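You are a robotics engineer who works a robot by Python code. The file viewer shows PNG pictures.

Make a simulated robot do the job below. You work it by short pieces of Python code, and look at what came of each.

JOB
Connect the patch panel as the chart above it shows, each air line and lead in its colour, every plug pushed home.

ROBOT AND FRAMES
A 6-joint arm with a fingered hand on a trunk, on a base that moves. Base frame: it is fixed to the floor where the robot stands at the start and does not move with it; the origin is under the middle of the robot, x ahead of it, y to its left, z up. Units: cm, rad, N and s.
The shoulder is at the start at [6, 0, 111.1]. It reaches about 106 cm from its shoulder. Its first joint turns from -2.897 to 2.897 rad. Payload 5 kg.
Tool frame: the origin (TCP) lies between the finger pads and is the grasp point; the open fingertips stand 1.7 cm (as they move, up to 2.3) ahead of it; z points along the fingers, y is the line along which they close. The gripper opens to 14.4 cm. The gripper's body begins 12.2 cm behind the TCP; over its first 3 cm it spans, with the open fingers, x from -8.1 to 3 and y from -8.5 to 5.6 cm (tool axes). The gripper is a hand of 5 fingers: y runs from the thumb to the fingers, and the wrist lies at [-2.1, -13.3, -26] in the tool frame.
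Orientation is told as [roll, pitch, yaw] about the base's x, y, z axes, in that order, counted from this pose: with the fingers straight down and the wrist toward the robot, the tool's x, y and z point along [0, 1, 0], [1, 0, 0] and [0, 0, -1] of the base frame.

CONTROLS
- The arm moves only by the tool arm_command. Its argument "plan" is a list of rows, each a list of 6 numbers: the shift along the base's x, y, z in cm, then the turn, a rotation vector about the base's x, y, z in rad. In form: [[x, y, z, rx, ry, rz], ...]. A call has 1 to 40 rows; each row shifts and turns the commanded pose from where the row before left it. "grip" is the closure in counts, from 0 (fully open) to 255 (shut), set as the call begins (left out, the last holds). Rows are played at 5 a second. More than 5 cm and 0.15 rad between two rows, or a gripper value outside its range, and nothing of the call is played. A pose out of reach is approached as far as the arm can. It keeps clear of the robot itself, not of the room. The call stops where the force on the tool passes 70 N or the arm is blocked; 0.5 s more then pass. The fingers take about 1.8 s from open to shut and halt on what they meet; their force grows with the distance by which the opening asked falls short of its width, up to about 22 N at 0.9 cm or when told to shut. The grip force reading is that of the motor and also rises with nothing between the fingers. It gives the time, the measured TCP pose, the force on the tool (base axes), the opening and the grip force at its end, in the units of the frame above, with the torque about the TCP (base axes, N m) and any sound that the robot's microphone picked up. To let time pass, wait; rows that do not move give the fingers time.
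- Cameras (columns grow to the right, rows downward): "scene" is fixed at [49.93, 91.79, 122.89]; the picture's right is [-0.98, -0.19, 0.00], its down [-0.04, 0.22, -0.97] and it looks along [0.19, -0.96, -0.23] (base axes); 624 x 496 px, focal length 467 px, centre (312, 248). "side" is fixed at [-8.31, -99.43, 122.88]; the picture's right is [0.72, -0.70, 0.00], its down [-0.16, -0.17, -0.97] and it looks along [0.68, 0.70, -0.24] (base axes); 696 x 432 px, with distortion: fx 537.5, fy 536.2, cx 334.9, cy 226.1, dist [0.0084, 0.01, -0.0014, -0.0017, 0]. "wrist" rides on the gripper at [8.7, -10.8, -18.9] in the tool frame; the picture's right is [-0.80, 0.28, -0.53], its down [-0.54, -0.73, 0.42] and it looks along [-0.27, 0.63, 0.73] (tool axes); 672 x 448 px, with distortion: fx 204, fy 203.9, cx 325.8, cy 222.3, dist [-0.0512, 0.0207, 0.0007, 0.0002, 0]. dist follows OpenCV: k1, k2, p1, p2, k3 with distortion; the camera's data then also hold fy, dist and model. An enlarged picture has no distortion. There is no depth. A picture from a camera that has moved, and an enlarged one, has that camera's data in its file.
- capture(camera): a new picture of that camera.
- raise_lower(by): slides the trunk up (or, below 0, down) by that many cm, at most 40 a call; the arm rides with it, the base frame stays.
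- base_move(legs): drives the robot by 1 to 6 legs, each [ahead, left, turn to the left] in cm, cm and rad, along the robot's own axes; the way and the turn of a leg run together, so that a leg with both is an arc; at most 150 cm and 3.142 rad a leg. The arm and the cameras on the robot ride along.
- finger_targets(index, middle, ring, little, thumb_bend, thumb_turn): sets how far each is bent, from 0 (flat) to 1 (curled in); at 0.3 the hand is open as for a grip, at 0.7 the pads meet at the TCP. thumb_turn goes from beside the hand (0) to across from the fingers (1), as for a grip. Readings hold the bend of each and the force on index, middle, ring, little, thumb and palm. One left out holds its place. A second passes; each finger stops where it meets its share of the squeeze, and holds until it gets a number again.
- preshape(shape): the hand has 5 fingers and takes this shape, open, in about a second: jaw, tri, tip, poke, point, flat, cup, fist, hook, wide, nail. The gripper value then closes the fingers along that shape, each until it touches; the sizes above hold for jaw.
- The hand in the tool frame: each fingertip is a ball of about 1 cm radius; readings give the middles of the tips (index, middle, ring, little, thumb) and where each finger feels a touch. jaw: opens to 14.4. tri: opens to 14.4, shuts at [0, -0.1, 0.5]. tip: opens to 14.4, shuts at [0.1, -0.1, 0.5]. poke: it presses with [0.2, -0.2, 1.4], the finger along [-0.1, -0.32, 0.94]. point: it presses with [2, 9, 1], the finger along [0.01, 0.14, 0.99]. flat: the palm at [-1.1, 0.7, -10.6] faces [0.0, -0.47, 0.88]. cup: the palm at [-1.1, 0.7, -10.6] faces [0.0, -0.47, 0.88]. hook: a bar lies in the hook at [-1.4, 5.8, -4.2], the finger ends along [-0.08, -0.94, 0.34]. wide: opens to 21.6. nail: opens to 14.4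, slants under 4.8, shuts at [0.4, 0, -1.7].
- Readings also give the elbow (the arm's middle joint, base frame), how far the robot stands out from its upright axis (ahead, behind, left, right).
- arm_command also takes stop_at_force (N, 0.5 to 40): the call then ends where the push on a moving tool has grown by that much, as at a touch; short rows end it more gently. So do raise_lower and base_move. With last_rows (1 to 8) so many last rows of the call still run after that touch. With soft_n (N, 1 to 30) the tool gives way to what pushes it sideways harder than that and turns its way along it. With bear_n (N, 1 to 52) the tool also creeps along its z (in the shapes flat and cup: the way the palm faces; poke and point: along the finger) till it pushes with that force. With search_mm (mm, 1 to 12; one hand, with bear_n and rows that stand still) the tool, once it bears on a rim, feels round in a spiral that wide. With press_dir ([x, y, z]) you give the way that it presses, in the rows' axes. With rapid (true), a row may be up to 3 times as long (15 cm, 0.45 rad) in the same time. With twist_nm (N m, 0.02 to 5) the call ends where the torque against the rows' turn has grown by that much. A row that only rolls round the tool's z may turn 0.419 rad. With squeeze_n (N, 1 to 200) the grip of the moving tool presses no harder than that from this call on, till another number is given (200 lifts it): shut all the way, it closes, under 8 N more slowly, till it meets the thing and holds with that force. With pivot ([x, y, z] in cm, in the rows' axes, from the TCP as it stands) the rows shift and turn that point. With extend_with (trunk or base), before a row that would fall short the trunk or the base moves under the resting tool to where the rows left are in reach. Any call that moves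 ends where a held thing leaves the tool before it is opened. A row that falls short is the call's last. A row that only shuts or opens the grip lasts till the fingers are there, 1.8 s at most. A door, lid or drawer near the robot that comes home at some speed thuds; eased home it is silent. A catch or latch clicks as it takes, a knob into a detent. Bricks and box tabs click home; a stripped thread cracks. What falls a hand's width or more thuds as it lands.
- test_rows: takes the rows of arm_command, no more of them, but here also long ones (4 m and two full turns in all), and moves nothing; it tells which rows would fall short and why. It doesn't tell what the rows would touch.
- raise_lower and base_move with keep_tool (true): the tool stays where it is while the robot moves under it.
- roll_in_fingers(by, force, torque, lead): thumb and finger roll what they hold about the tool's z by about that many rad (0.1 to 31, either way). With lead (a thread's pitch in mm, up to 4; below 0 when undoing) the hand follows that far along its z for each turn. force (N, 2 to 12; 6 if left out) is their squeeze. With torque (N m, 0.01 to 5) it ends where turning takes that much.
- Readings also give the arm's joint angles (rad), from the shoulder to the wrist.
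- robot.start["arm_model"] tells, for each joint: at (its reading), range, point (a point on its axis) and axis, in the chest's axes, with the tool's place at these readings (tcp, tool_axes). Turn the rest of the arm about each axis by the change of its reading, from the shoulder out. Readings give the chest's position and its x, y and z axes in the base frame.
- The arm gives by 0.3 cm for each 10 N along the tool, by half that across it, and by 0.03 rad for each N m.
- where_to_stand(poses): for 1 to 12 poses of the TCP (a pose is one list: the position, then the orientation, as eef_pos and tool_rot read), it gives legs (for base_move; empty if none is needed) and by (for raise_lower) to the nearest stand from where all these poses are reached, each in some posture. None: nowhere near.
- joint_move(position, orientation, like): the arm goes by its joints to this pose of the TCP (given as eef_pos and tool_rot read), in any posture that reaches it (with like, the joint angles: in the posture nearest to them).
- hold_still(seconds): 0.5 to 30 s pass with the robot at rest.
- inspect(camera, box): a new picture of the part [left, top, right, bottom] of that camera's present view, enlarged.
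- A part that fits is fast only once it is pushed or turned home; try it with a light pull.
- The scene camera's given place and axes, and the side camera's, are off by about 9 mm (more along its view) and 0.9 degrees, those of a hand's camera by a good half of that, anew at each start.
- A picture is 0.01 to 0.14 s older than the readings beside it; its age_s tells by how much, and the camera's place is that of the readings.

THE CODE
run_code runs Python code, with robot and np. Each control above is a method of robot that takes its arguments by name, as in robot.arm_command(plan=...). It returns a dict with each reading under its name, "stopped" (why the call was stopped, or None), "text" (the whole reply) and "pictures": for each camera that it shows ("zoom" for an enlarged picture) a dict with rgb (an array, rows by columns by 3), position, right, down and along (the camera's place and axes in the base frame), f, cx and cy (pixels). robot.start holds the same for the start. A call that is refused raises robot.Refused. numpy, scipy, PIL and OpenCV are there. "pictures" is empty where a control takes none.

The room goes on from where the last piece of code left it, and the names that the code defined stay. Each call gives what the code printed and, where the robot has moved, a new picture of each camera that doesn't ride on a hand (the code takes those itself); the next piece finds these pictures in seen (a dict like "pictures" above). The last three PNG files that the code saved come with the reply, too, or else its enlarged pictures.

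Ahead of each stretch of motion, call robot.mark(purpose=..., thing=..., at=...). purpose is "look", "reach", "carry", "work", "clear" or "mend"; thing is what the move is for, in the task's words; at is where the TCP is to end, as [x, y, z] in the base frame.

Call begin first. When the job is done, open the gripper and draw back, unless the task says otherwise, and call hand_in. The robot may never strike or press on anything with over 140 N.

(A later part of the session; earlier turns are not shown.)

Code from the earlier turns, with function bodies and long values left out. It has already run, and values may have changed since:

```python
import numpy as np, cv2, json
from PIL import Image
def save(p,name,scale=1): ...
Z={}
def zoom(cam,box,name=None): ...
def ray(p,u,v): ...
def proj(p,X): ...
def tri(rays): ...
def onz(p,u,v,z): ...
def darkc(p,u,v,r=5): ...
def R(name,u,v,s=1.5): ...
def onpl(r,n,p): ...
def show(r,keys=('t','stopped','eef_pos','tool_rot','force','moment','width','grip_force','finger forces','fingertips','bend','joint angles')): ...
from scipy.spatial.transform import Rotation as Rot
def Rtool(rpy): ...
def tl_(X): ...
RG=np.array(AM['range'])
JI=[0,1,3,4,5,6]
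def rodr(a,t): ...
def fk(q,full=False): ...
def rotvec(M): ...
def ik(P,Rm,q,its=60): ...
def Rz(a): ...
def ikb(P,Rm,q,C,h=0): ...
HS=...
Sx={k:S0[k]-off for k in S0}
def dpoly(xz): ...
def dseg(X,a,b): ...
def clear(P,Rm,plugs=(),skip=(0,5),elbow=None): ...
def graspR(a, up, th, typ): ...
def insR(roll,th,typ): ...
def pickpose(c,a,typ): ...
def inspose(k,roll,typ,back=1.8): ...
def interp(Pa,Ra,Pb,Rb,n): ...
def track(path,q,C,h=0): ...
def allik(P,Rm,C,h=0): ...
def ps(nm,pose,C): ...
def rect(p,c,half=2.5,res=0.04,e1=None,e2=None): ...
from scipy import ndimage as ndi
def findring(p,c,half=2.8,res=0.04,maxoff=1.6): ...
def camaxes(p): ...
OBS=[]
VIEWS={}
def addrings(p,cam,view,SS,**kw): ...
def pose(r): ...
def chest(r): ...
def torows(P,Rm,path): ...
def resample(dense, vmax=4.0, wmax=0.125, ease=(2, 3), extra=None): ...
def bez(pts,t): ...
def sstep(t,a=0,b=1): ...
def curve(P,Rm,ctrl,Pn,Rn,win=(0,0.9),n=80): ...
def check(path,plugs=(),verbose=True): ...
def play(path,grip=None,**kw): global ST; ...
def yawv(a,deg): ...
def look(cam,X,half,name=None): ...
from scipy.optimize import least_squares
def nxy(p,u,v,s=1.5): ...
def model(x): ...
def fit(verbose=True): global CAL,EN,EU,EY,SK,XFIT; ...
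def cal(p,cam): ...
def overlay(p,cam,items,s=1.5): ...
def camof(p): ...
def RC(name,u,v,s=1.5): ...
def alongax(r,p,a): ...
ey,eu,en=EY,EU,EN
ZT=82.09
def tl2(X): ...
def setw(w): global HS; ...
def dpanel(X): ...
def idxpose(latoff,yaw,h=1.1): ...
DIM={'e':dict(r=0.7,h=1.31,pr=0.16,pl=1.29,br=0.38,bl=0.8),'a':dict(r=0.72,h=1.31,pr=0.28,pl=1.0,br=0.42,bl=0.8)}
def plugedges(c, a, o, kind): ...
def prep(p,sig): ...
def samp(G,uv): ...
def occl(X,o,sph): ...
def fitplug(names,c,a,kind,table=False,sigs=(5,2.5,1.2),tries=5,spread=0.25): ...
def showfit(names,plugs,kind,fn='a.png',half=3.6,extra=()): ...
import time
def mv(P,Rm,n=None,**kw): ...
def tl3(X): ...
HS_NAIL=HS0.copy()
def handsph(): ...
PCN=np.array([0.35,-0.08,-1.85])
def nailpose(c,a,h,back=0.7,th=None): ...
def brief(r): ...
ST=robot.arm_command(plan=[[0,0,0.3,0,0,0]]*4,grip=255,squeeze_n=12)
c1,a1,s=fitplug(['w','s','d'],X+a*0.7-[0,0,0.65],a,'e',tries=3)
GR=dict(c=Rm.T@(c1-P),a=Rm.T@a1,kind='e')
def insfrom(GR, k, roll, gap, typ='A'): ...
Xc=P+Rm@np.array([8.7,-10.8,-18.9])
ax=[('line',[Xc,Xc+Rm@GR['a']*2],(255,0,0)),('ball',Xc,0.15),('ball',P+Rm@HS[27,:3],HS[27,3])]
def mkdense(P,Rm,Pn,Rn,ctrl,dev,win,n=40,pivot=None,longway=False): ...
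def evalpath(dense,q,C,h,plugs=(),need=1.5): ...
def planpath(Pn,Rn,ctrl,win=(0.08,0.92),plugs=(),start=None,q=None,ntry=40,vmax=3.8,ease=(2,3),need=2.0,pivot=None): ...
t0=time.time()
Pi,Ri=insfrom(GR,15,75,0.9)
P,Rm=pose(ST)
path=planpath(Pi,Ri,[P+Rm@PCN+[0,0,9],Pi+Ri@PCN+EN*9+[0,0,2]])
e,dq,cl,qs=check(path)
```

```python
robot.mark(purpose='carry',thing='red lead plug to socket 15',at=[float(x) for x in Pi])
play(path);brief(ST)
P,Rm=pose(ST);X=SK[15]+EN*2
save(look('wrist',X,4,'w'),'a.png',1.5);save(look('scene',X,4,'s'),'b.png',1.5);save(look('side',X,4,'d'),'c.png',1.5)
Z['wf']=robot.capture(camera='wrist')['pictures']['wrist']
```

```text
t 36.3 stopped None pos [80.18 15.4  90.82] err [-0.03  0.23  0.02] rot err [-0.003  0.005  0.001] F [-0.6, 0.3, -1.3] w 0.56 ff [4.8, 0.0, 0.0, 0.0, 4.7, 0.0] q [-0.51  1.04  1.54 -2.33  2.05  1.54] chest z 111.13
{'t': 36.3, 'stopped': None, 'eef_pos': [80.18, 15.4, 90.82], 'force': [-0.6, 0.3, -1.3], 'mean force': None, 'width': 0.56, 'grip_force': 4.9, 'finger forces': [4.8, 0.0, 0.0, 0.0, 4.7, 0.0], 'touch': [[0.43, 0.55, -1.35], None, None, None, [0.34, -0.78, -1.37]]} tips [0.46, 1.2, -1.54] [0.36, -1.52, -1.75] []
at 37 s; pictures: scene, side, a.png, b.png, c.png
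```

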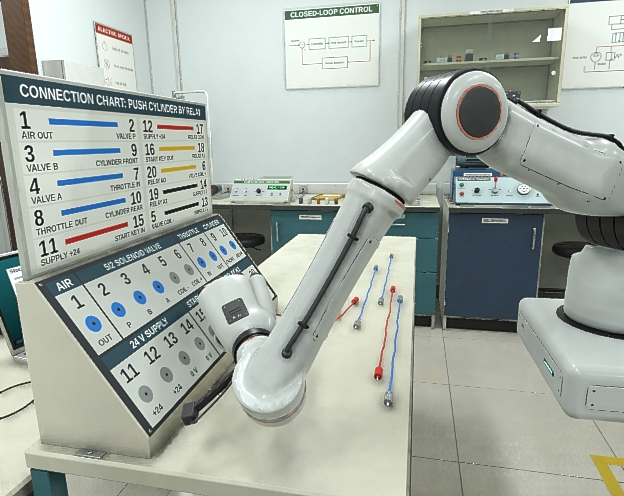

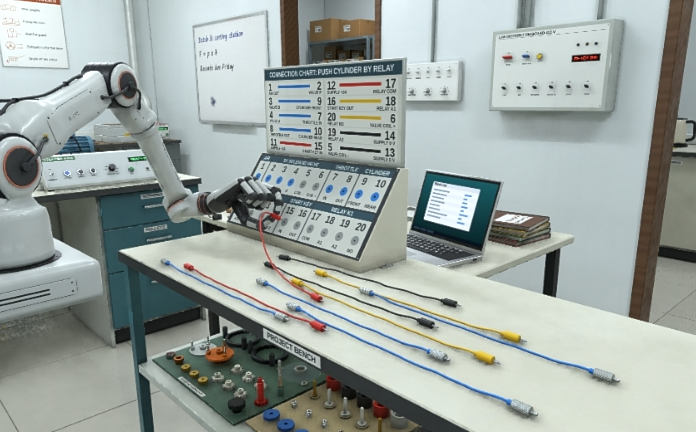

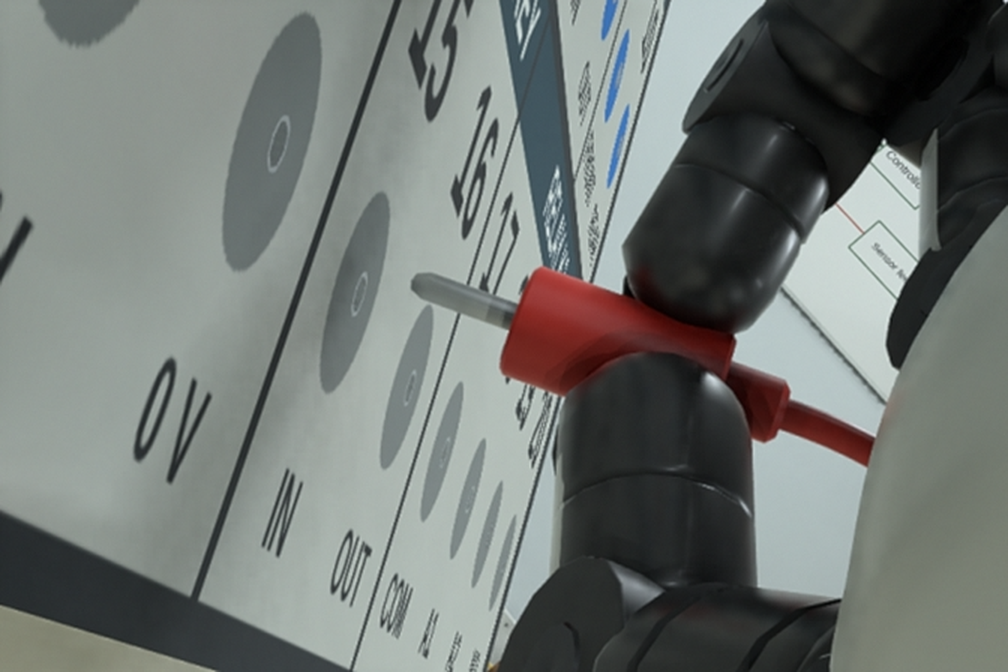

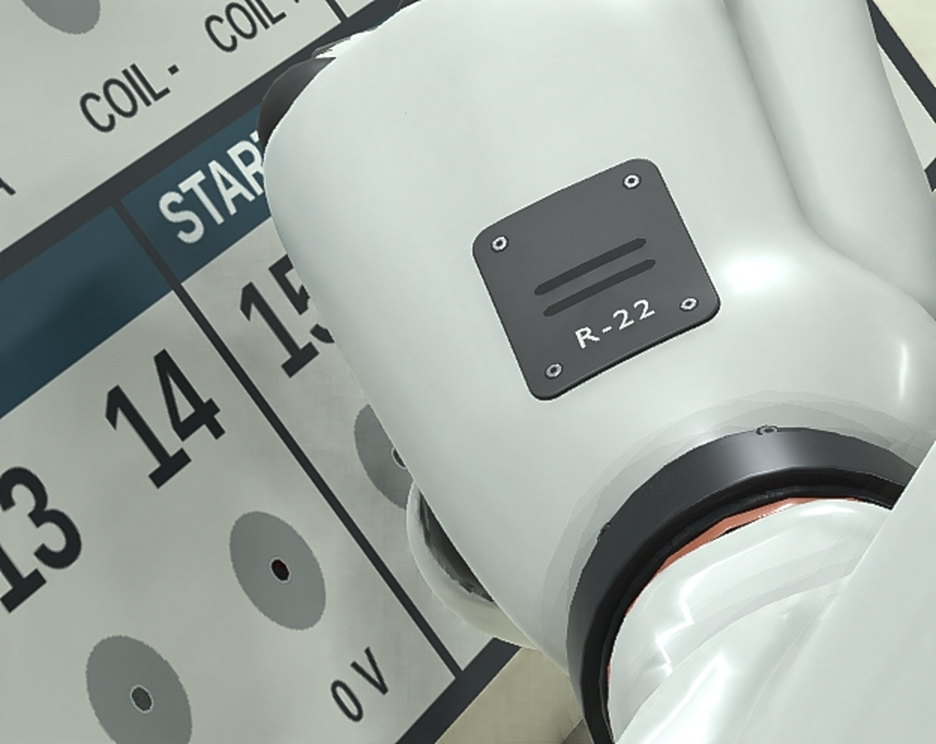

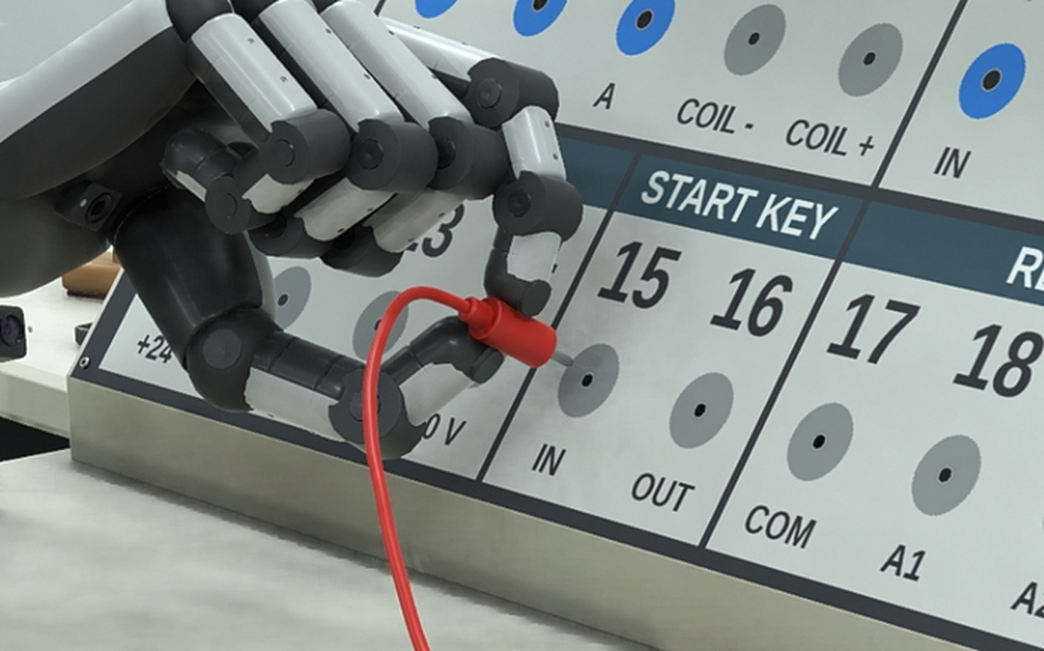

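```python
def cal(p,cam=None):
    if 'calq' in p: return p['calq']
    cam=cam or camof(p)
    q=dict(p);M=camaxes(p);q['position']=np.array(p['position'])+M@CAL[cam][0];Mr=M@CAL[cam][1]
    q['right'],q['down'],q['along']=Mr.T;return q
def ringfit(q,k,init=(0,0),rng_=0.9):
    # ring centre offset in the panel plane as seen by calibrated camera q (edge fit, robust to occlusion)
    res=0.03;half=2.7;im,ok=rect(q,SK[k],half,res)
    if ok[40:-40,40:-40].mean()<0.7: return None
    g=cv2.GaussianBlur(np.log(im[...,0].astype(np.float32)+8),(0,0),1.3)
    gx=cv2.Sobel(g,cv2.CV_32F,1,0)/8;gy=cv2.Sobel(g,cv2.CV_32F,0,1)/8;gx[~ndi.binary_erosion(ok,iterations=4,border_value=1)]=0;gy[~ndi.binary_erosion(ok,iterations=4,border_value=1)]=0
    t=np.linspace(0,2*np.pi,72,endpoint=False);n=np.stack([np.cos(t),np.sin(t)],1)
    def sc_(o,full=False):
        uv=(np.array(o)+n*1.25+half)/res;v=np.tanh((samp(gx,uv)*n[:,0]+samp(gy,uv)*n[:,1])/0.03)
        return v if full else -v.mean()
    g_=np.arange(-rng_,rng_+0.01,0.06);b=min(((sc_((x+init[0],y+init[1])),x+init[0],y+init[1]) for x in g_ for y in g_))
    o=np.array(b[1:]);rr=np.linspace(1.25-0.2,1.25+0.2,21)
    for it in range(2):
        pts=[]
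        for ni in n:
            uv=(o+rr[:,None]*ni+half)/res;v=samp(gx,uv)*ni[0]+samp(gy,uv)*ni[1]
            if v.max()>0.012 and 2<v.argmax()<18:
                w=np.clip(v-0.5*v.max(),0,None);pts.append(o+ni*(w@rr)/w.sum())
        if len(pts)<40: return None
        pts=np.array(pts);s=least_squares(lambda x:np.linalg.norm(pts-x[:2],axis=1)-x[2],[*o,1.25],loss='cauchy',f_scale=0.02);o=s.x[:2]
    good=(np.abs(s.fun)<0.05).sum()
    if good<40 or abs(s.x[2]-1.25)>0.07: return None
    return SK[k]-o[0]*EY-o[1]*EU,good
def wristpose(names,view=None,verbose=True):
    q0_=cal({k:v for k,v in Z[names[0]].items() if k!='calq'},'wrist');o0=q0_['position'];M0=np.stack([q0_['right'],q0_['down'],q0_['along']],1);ob=[]
    for nm in names:
        p=Z[nm];p.pop('calq',None);q=cal(p,'wrist')
        for k in SK:
            v=SK[k]-o0
            if v@q['along']<3 or -(v@EN)/np.linalg.norm(v)<0.11: continue
            uv=proj(q,SK[k])[0]
            if not(0<uv[0]<672 and 0<uv[1]<448): continue
            r=ringfit(q,k)
            if r is None: continue
            c=(r[0]-o0)@M0;ob.append((k,c[:2]/c[2]))
    def res(x):
        Mr=Rot.from_rotvec(x[3:]).as_matrix()@M0;out=[]
        for k,xy in ob: c=(SK[k]-o0-x[:3])@Mr;out+=list((c[:2]-xy*c[2])/0.02)
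        return np.r_[out,x[:3]/0.15,x[3:]/0.003]
    s=least_squares(res,np.zeros(6),loss='soft_l1',f_scale=2);x=s.x;Mr=Rot.from_rotvec(x[3:]).as_matrix()@M0
    for nm in names:
        q=dict(Z[nm]);q['position']=o0+x[:3];q['right'],q['down'],q['along']=Mr.T;Z[nm]['calq']=q
    if verbose: print('wrist rings',[k for k,_ in ob],'corr',x,'res',np.abs(s.fun[:-6]).max()*0.02 if ob else None)
    if view and ob:
        VIEWS[view]=('wrist',np.array(Z[names[0]]['position'],float),camaxes(Z[names[0]]))
        for (k,xy),r in zip(ob,np.abs(s.fun[:-6]).reshape(-1,2).max(1)):
            if r<3: OBS.append((view,k,xy))
    return x
look('wrist',SK[13],5,'w_b');look('wrist',SK[4],6,'w_c')
x=wristpose(['w','w_b','w_c'],'w4')
def report(k,c1,a1,kind):
    D=DIM[kind];tip=c1+a1*(D['h']+D['pl']);d=tip-SK[k];P,Rm=pose(ST)
    print('tip (y,u,n)',np.array([d@EY,d@EU,d@EN]).round(2),'axis err deg (y,u)',np.degrees([a1@EY,a1@EU]).round(1),'tool c',Rm.T@(c1-P),'a',Rm.T@a1)
c1,a1,s=fitplug(['w','d'],P+Rm@GR['c'],Rm@GR['a'],'e',tries=5);report(15,c1,a1,'e')
showfit(['w','d'],[(c1,a1)],'e',extra=[[SK[15],SK[15]+EN*0.9]],half=4)
save(look('scene',P+Rm@HS[27,:3],4),'b.png',1.5);save(seen['side'],'c.png',1.5)
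```

```text
wrist rings [14, 15, 16, 17, 18, 4, 5, 6, 7, 13, 14, 15, 16, 17, 18, 4, 5] corr [-0.045 -0.168  0.184  0.003 -0.002  0.003] res 0.02719629072301144
tip (y,u,n) [0.35 0.23 0.71] axis err deg (y,u) [3.8 4.6] tool c [ 0.915 -0.088 -0.804] a [0.91  0.008 0.415]
at 37 s; pictures: a.png, b.png, c.png
```

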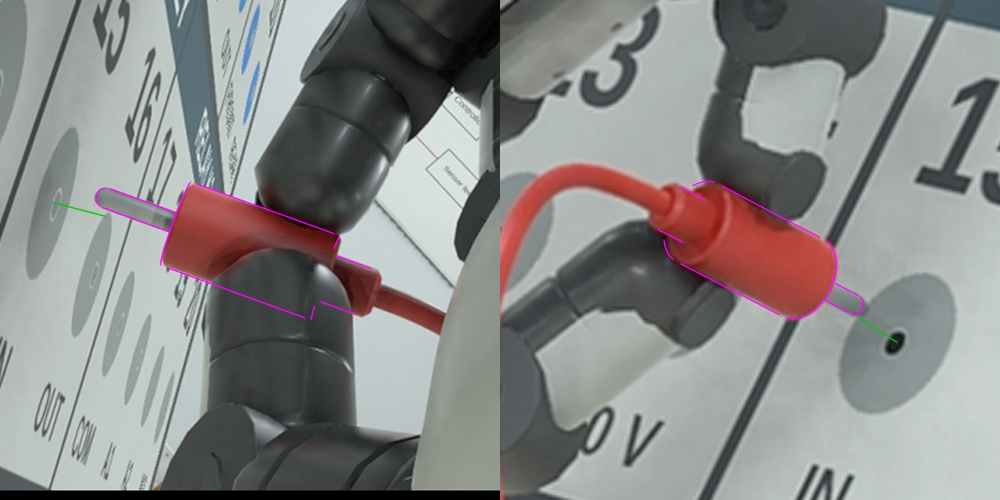

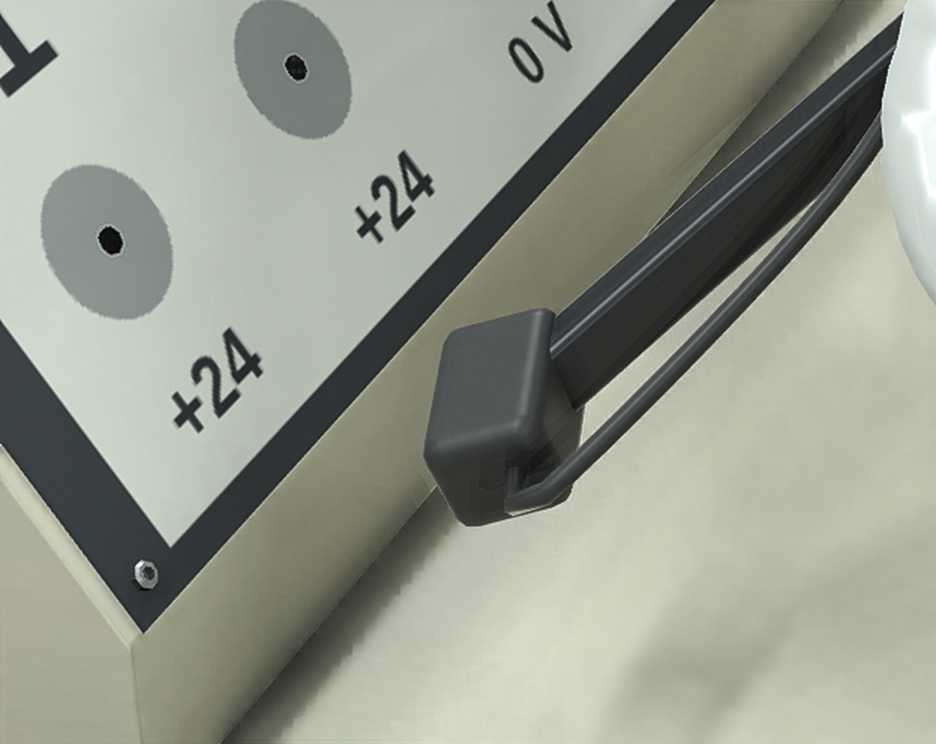

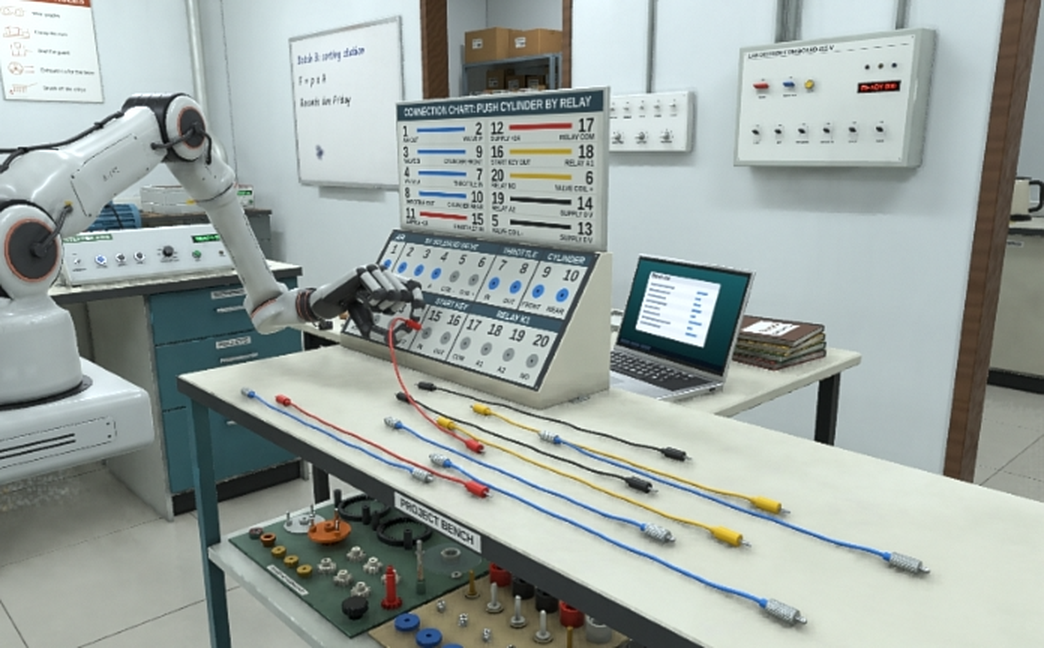

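```python
def tipof(c1,a1,kind): return c1+a1*(DIM[kind]['h']+DIM[kind]['pl'])
def alignto(k,c1,a1,kind,gap,fy=0.0,fu=1.0):
    P,Rm=pose(ST);tip=tipof(c1,a1,kind)
    at=a1-EY*(a1@EY)*fy-EU*(a1@EU)*fu;at/=np.linalg.norm(at)
    ax=np.cross(a1,at);dR=Rot.from_rotvec(ax).as_matrix()
    return SK[k]+EN*gap+dR@(P-tip),dR@Rm
GR=dict(c=Rm.T@(c1-P),a=Rm.T@a1,kind='e')
Pn,Rn=alignto(15,c1,a1,'e',0.3)
print(clear(Pn-EN*1.7,Rn))
robot.mark(purpose='work',thing='red lead plug into socket 15',at=[float(x) for x in Pn-EN*1.7])
mv(Pn,Rn,3);brief(ST)
def measure(k,names=('w','d'),view=None,tries=4):
    global GR
    P,Rm=pose(ST);X=SK[k]+EN*2
    if 'w' in names:
        look('wrist',X,4,'w');look('wrist',SK[k]+EY*9*np.sign(EY@(Rm@[8.7,-10.8,-18.9])),6,'w_b');wristpose(['w','w_b'],view)
    if 's' in names: look('scene',X,4,'s')
    if 'd' in names: look('side',X,4,'d')
    c1,a1,s=fitplug(list(names),P+Rm@GR['c'],Rm@GR['a'],GR['kind'],tries=tries,spread=0.2);report(k,c1,a1,GR['kind'])
    showfit(list(names),[(c1,a1)],GR['kind'],extra=[[SK[k],SK[k]+EN*0.6]],half=3.6)
    GR=dict(c=Rm.T@(c1-P),a=Rm.T@a1,kind=GR['kind']);return c1,a1
c1,a1=measure(15)
```

```text
(np.float64(2.550101939247), np.float64(1.0017657914577334), np.float64(99.0))
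t 37.6 stopped None pos [80.48 14.94 90.67] err [-0.02 -0.09  0.05] rot err [ 0.004 -0.003 -0.002] F [0.0, -0.3, 0.2] w 0.56 ff [4.9, 0.0, 0.0, 0.0, 4.9, 0.0] q [-0.5   1.02  1.55 -2.29  1.98  1.49] chest z 111.13
{'t': 37.6, 'stopped': None, 'eef_pos': [80.48, 14.94, 90.67], 'force': [0.0, -0.3, 0.2], 'mean force': None, 'width': 0.56, 'grip_force': 5.1, 'finger forces': [4.9, 0.0, 0.0, 0.0, 4.9, 0.0], 'touch': [[0.44, 0.48, -1.36], None, None, None, [0.28, -0.78, -1.27]]} tips [0.46, 1.2, -1.54] [0.36, -1.52, -1.75] []
wrist rings [14, 15, 16, 17, 18, 5, 6, 7, 13, 14, 15, 16, 17, 18] corr [ 0.041 -0.15   0.264 -0.001 -0.003  0.002] res 0.013646281554703155
tip (y,u,n) [-0.18 -0.07  0.35] axis err deg (y,u) [1.9 0.3] tool c [ 0.892 -0.2   -0.781] a [0.896 0.02  0.444]
at 38 s; pictures: scene, side, a.png
```

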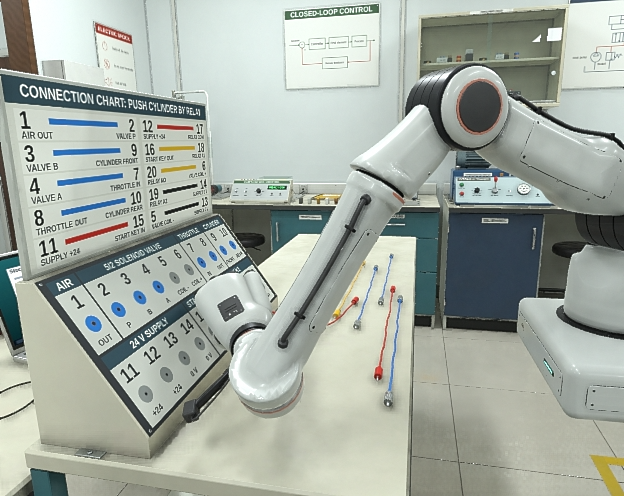

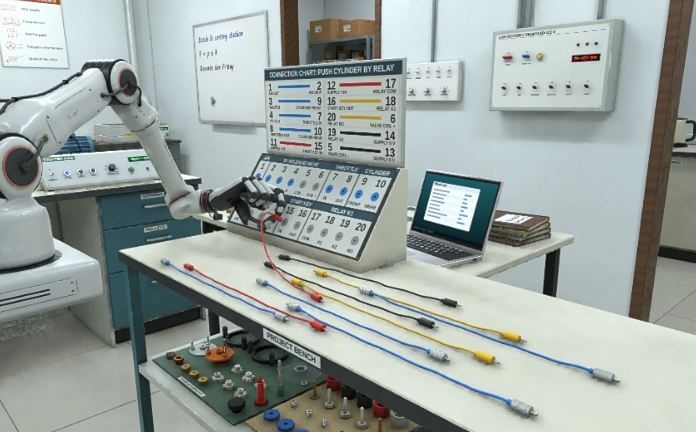

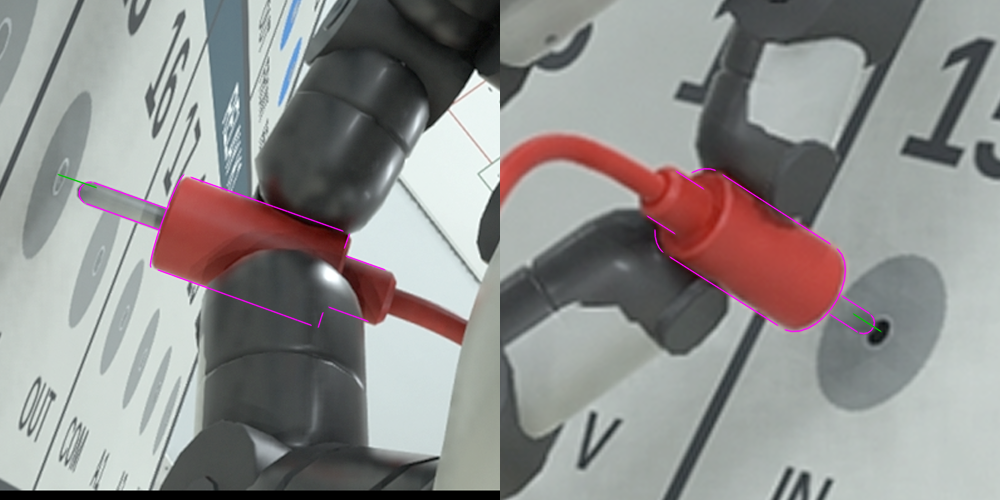

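```python
P,Rm=pose(ST);Pn,Rn=alignto(15,c1,a1,'e',0.2,0,0)
path=[(Pn,Rn),(Pn-EN*0.05,Rn)]+[(Pn-EN*(0.05+0.2*i),Rn) for i in range(1,10)]
play(path,stop_at_force=5);brief(ST);print(ST['text'].split('\n')[-1], 'F along', np.array(ST['force'])@EN)
c1,a1=measure(15)
```

```text
t 39.8 stopped stopped in row 9: the force on the tool changed by as much as was asked; the commanded pose now lies on the row's line, as far along as the tool got pos [81.39 15.14 89.9 ] err [-0.77  0.07  0.32] rot err [ 0.    -0.002 -0.001] F [2.7, 0.8, -1.4] w 0.51 ff [10.4, 0.0, 0.0, 0.0, 10.1, 0.0] q [-0.5   1.05  1.51 -2.29  1.97  1.49] chest z 111.12
{'t': 39.8, 'stopped': "stopped in row 9: the force on the tool changed by as much as was asked; the commanded pose now lies on the row's line, as far along as the tool got", 'eef_pos': [81.39, 15.14, 89.9], 'force': [2.7, 0.8, -1.4], 'mean force': None, 'width': 0.51, 'grip_force': 12.0, 'finger forces': [10.4, 0.0, 0.0, 0.0, 10.1, 0.0], 'touch': [[0.52, 0.48, -0.97], None, None, None, [0.28, -0.76, -1.1]]} tips [0.52, 1.25, -1.63] [0.32, -1.59, -1.81] []
stopped in row 9: the force on the tool changed by as much as was asked; the commanded pose now lies on the row's line, as far along as the tool got F along -2.9940860051903875
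wrist rings [14, 15, 16, 5, 13, 14, 15] corr [-0.058 -0.156  0.195  0.001 -0.     0.001] res 0.01130087741152086
tip (y,u,n) [ 0.22 -0.06 -0.58] axis err deg (y,u) [8.8 0. ] tool c [ 0.643 -0.042 -0.804] a [ 0.941 -0.022  0.339]
at 40 s; pictures: scene, side, a.png
```

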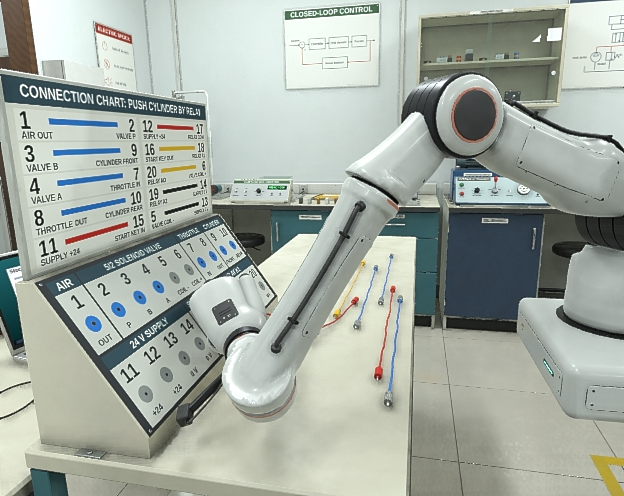

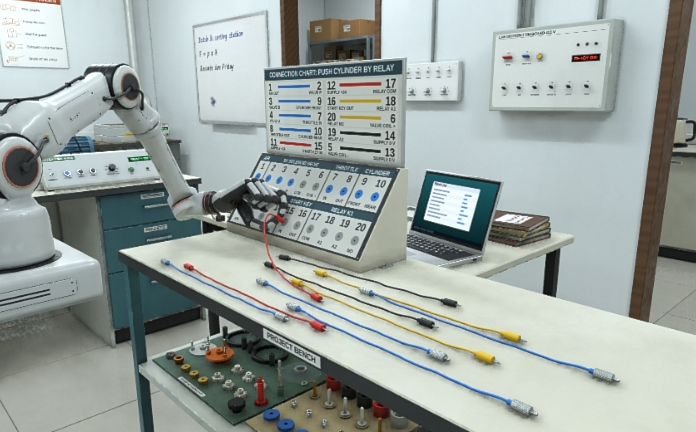

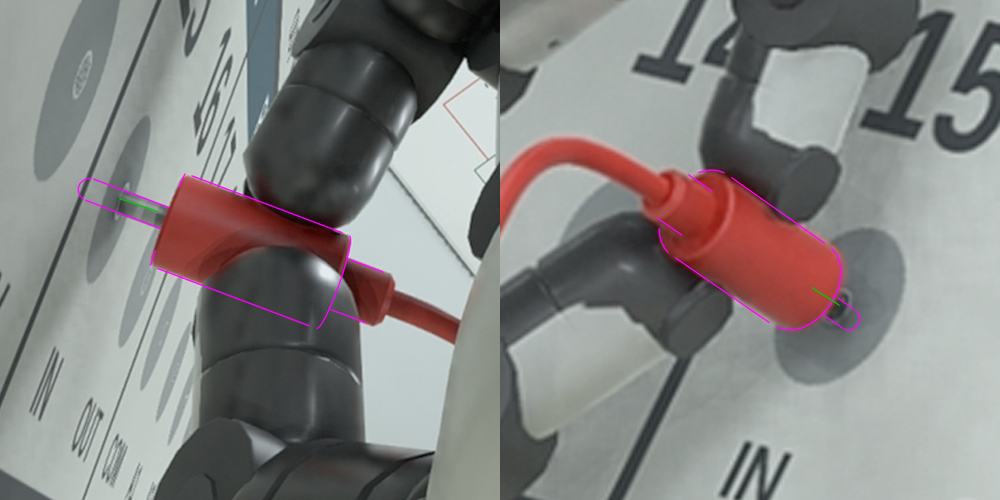

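```python
d=c1-SK[15];print(d@EY,d@EU,d@EN)
sh=-(d@EY)*EY*1.2-(d@EU)*EU
P0b,_=pose(ST)
ST=robot.arm_command(plan=[list(sh/2)+[0,0,0]]*2+[[0,0,0,0,0,0]]*5,bear_n=10,press_dir=[float(x) for x in -EN]);brief(ST);print(ST['text'].split('\n')[-1], 'F along', np.array(ST['force'])@EN, 'moved',(pose(ST)[0]-P0b)@EN)
c1,a1=measure(15);save(Z['w'],'b.png',1.5);save(Z['d'],'c.png',1.5)
```

```text
-0.18128669330817562 -0.060753006986350125 2.030581337253613
{'t': 41.4, 'stopped': None, 'eef_pos': [81.67, 15.27, 89.77], 'force': [-6.5, -0.9, 5.2], 'mean force': [-4.91, -0.92, 4.33], 'width': 0.48, 'grip_force': 11.5, 'finger forces': [12.0, 0.0, 0.0, 0.0, 10.9, 0.1], 'touch': [[0.42, 0.55, -0.92], None, None, None, [0.2, -0.75, -1.11]]} tips [0.48, 1.16, -1.51] [0.16, -1.48, -1.85] []
chest axes: [[1.0, 0.0, -0.0008], [0.0, 1.0, -0.0011], [0.0008, 0.0011, 1.0]] F along 8.283507941745025 moved -0.30064135627062677
wrist rings [14, 15, 16, 5, 13, 14, 15, 16] corr [ 0.081  0.037  0.05  -0.001 -0.001  0.002] res 0.025647924725033633
tip (y,u,n) [-0.21  0.03 -0.78] axis err deg (y,u) [-2.6 -0.6] tool c [ 0.522  0.023 -0.842] a [0.857 0.024 0.515]
at 41 s; pictures: scene, side, a.png, b.png, c.png
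```

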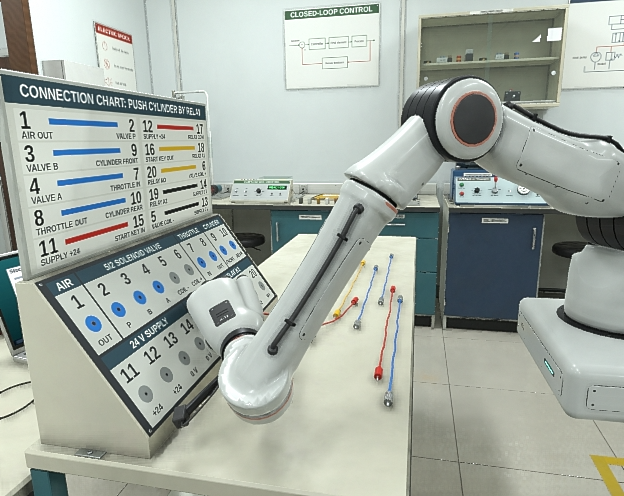

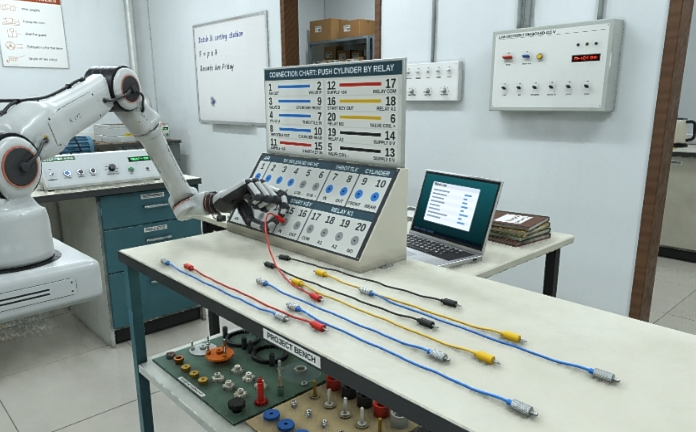

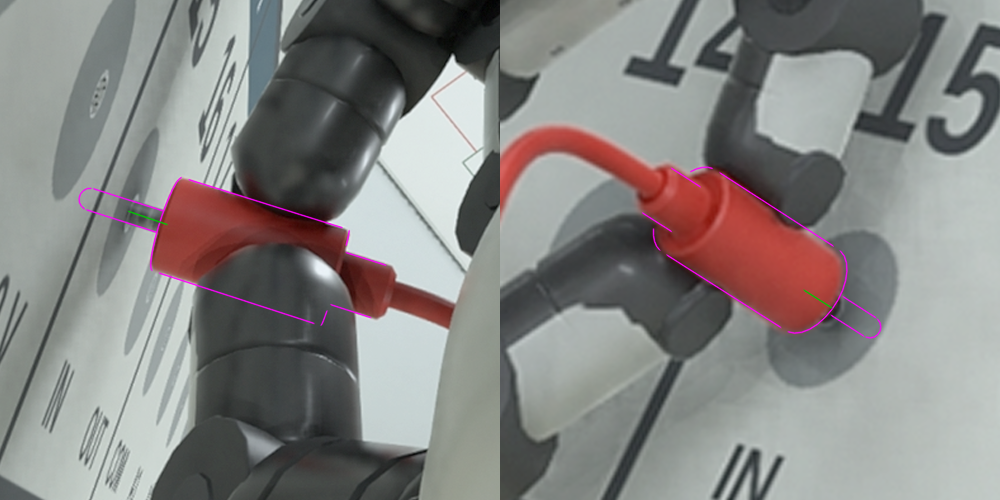

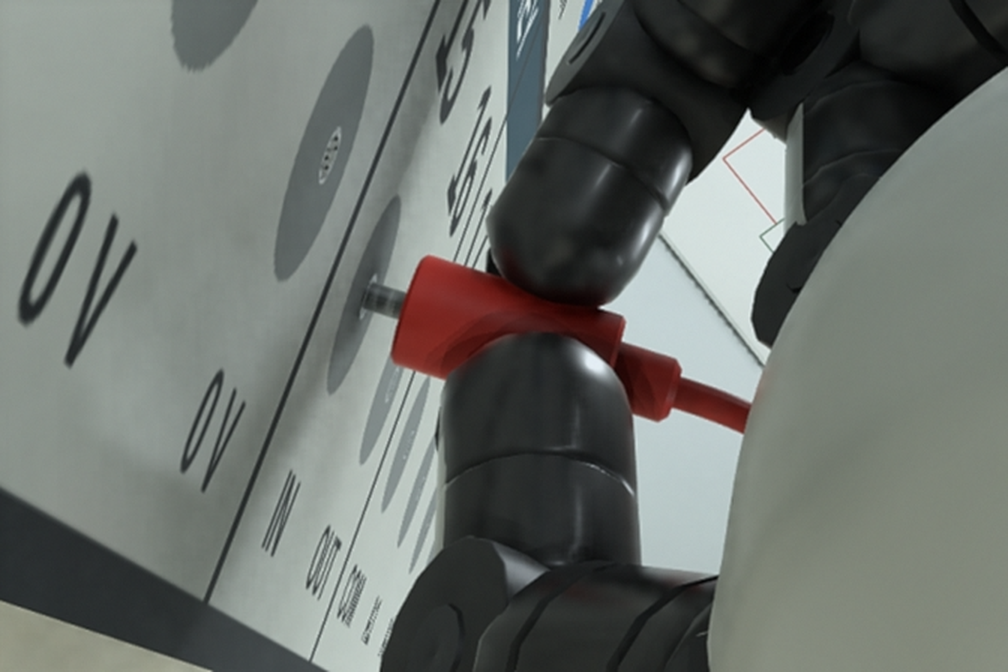

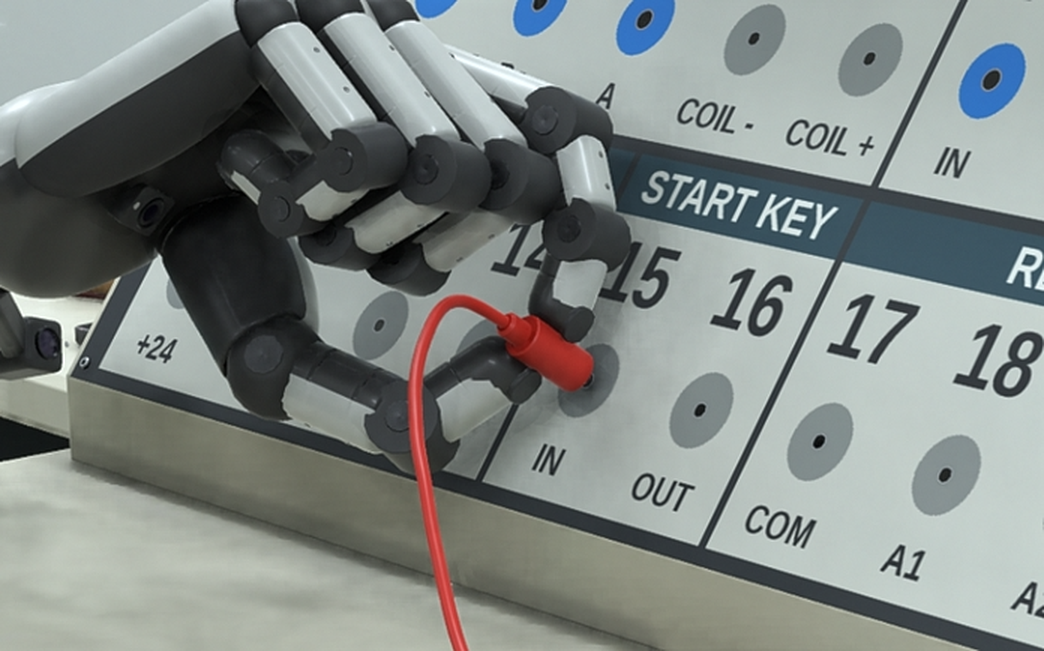

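```python
P0b,_=pose(ST)
ST=robot.arm_command(plan=[[0,0,0,0,0,0]]*6,grip=255,squeeze_n=18,bear_n=14,press_dir=[float(x) for x in -EN]);brief(ST);print(ST['text'].split('\n')[-2:], 'F along', np.array(ST['force'])@EN, 'moved',(pose(ST)[0]-P0b)@EN)
c1,a1=measure(15);save(Z['w'],'b.png',1.5);save(Z['d'],'c.png',1.5)
```

```text
{'t': 42.8, 'stopped': None, 'eef_pos': [81.93, 15.27, 89.69], 'force': [-9.6, -1.9, 8.0], 'mean force': [-7.92, -0.66, 6.7], 'width': 0.47, 'grip_force': 18.3, 'finger forces': [16.5, 0.0, 0.0, 0.0, 15.3, 0.0], 'touch': [[0.43, 0.61, -0.95], None, None, None, [0.15, -0.88, -1.13]]} tips [0.48, 1.16, -1.51] [0.16, -1.48, -1.85] []
['chest position: [9.17, 12.32, 111.01]', 'chest axes: [[1.0, 0.0, -0.0004], [0.0, 1.0, -0.0011], [0.0004, 0.0011, 1.0]]'] F along 12.404099544088824 moved -0.25869921943878943
wrist rings [14, 15, 13, 14, 15] corr [ 0.078 -0.042  0.267  0.    -0.     0.002] res 0.010225817156967132
tip (y,u,n) [-0.16  0.01 -0.91] axis err deg (y,u) [-2.7 -0.2] tool c [ 0.41  -0.097 -0.909] a [0.858 0.03  0.514]
at 43 s; pictures: scene, side, a.png, b.png, c.png
```

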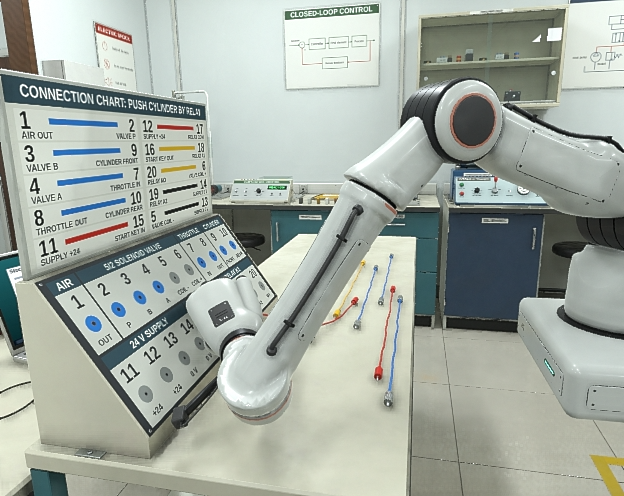

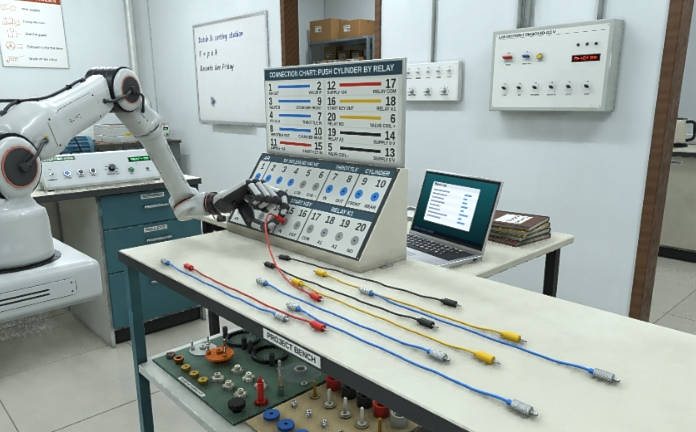

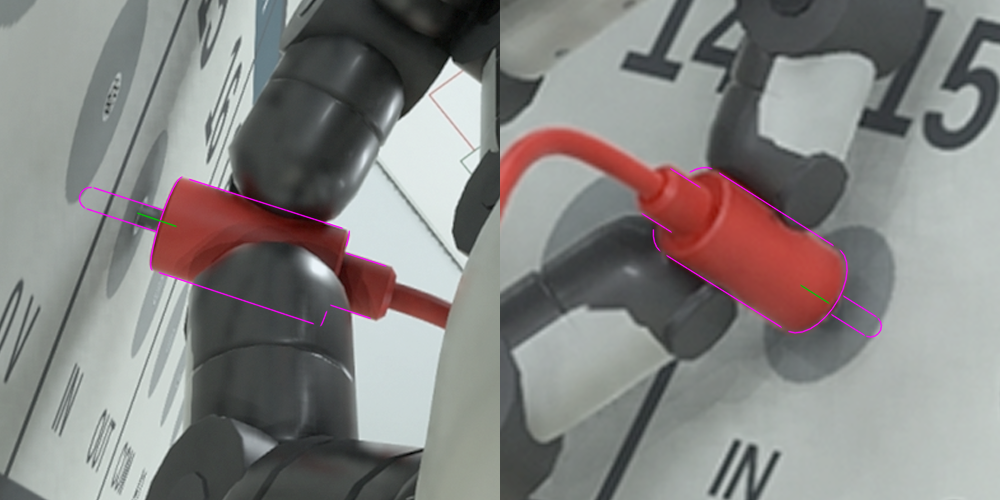

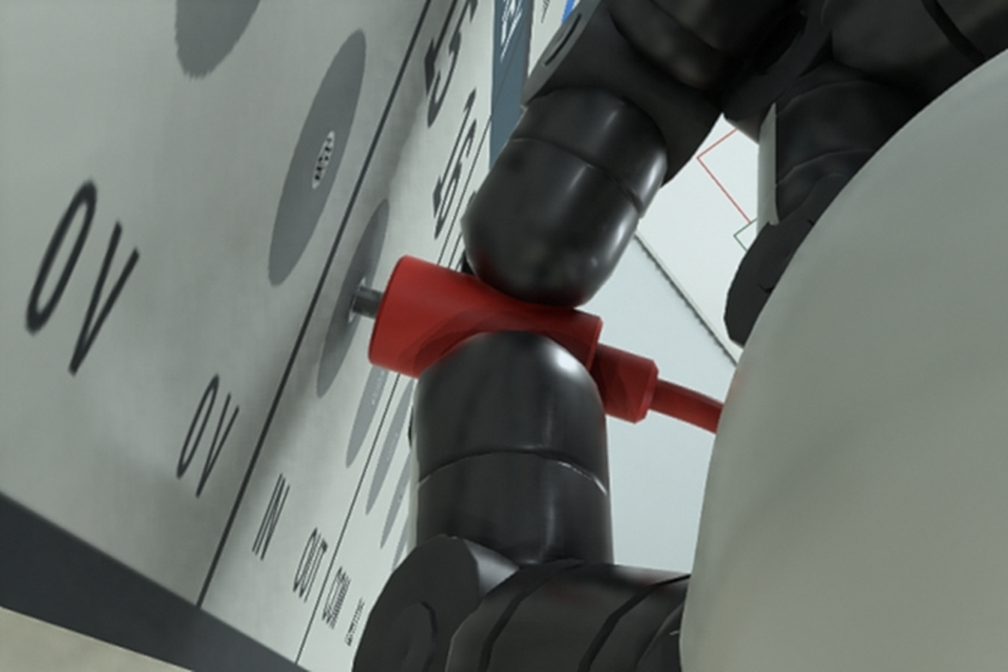

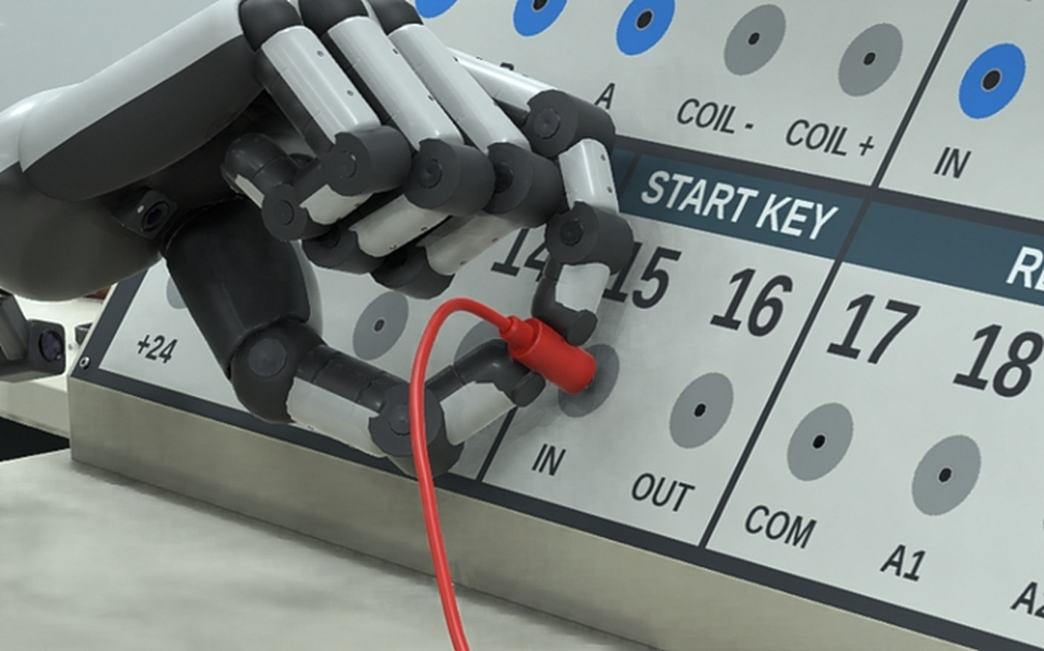

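```python
print(ST['moment'])
P0b,_=pose(ST)
ST=robot.arm_command(plan=[[0,-0.03,0,0,0,0]]*2+[[0,0,0,0,0,0]]*4,grip=255,squeeze_n=200,bear_n=20,press_dir=[float(x) for x in -EN]);brief(ST);print(ST['text'], 'F along', np.array(ST['force'])@EN, 'moved',(pose(ST)[0]-P0b)@EN)
c1,a1=measure(15);save(Z['w'],'b.png',1.5);save(Z['d'],'c.png',1.5)
```

```text
[0.02, -0.02, 0.07]
{'t': 44.2, 'stopped': None, 'eef_pos': [82.39, 15.21, 89.26], 'force': [-12.6, -0.4, 9.4], 'mean force': [-11.02, -0.07, 7.45], 'width': 0.49, 'grip_force': 21.8, 'finger forces': [20.2, 0.0, 0.1, 0.1, 19.8, 0.1], 'touch': [[0.36, 0.52, -0.84], None, None, None, [0.21, -0.83, -0.98]]} tips [0.48, 1.16, -1.51] [0.16, -1.48, -1.85] ['heard: snap']
t: 44.2
eef_pos: [82.39, 15.21, 89.26]
tool_rot: [-0.696, -0.884, -0.503]
force: [-12.6, -0.4, 9.4]
mean force: [-11.02, -0.07, 7.45]
moment: [0.04, -0.11, 0.09]
width: 0.49
grip_force: 21.8
shape: nail
bend: [0.74, 1.0, 1.0, 1.0, 0.53, 1.0]
finger forces: [20.2, 0.0, 0.1, 0.1, 19.8, 0.1]
fingertips: [[0.48, 1.16, -1.51], [-1.18, -0.44, -8.28], [-3.56, -0.57, -9.39], [-5.39, -0.7, -10.0], [0.16, -1.48, -1.85]]
touch: [[0.36, 0.52, -0.84], -, -, -, [0.21, -0.83, -0.98]]
joint angles: [-0.49, 1.084, 0.0, 1.456, -2.29, 1.969, 1.475]
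elbow: [44.08, 28.13, 124.06]
joints allow a turn about the tool's z of: [1.047, -3.316]
trunk travel left (down, up): [-52.0, 7.0]
robot x, y, heading: [8.94, 12.58, 0.001]
stands out: [77.4, 31.9, 35.0, 31.9]
chest position: [9.15, 12.34, 111.13]
chest axes: [[1.0, 0.0, 0.0], [0.0, 1.0, -0.0011], [0.0, 0.0011, 1.0]]
heard: snap F along 15.699201479488684 moved -0.6248103219335008
wrist rings [14, 13, 14] corr [-0.072 -0.072  0.104 -0.    -0.     0.001] res 0.008840764968177872
tip (y,u,n) [-0.05 -0.01 -1.31] axis err deg (y,u) [-0.4 -0.5] tool c [ 0.243 -0.042 -1.074] a [0.877 0.012 0.48 ]
at 44 s; pictures: scene, side, a.png, b.png, c.png
```

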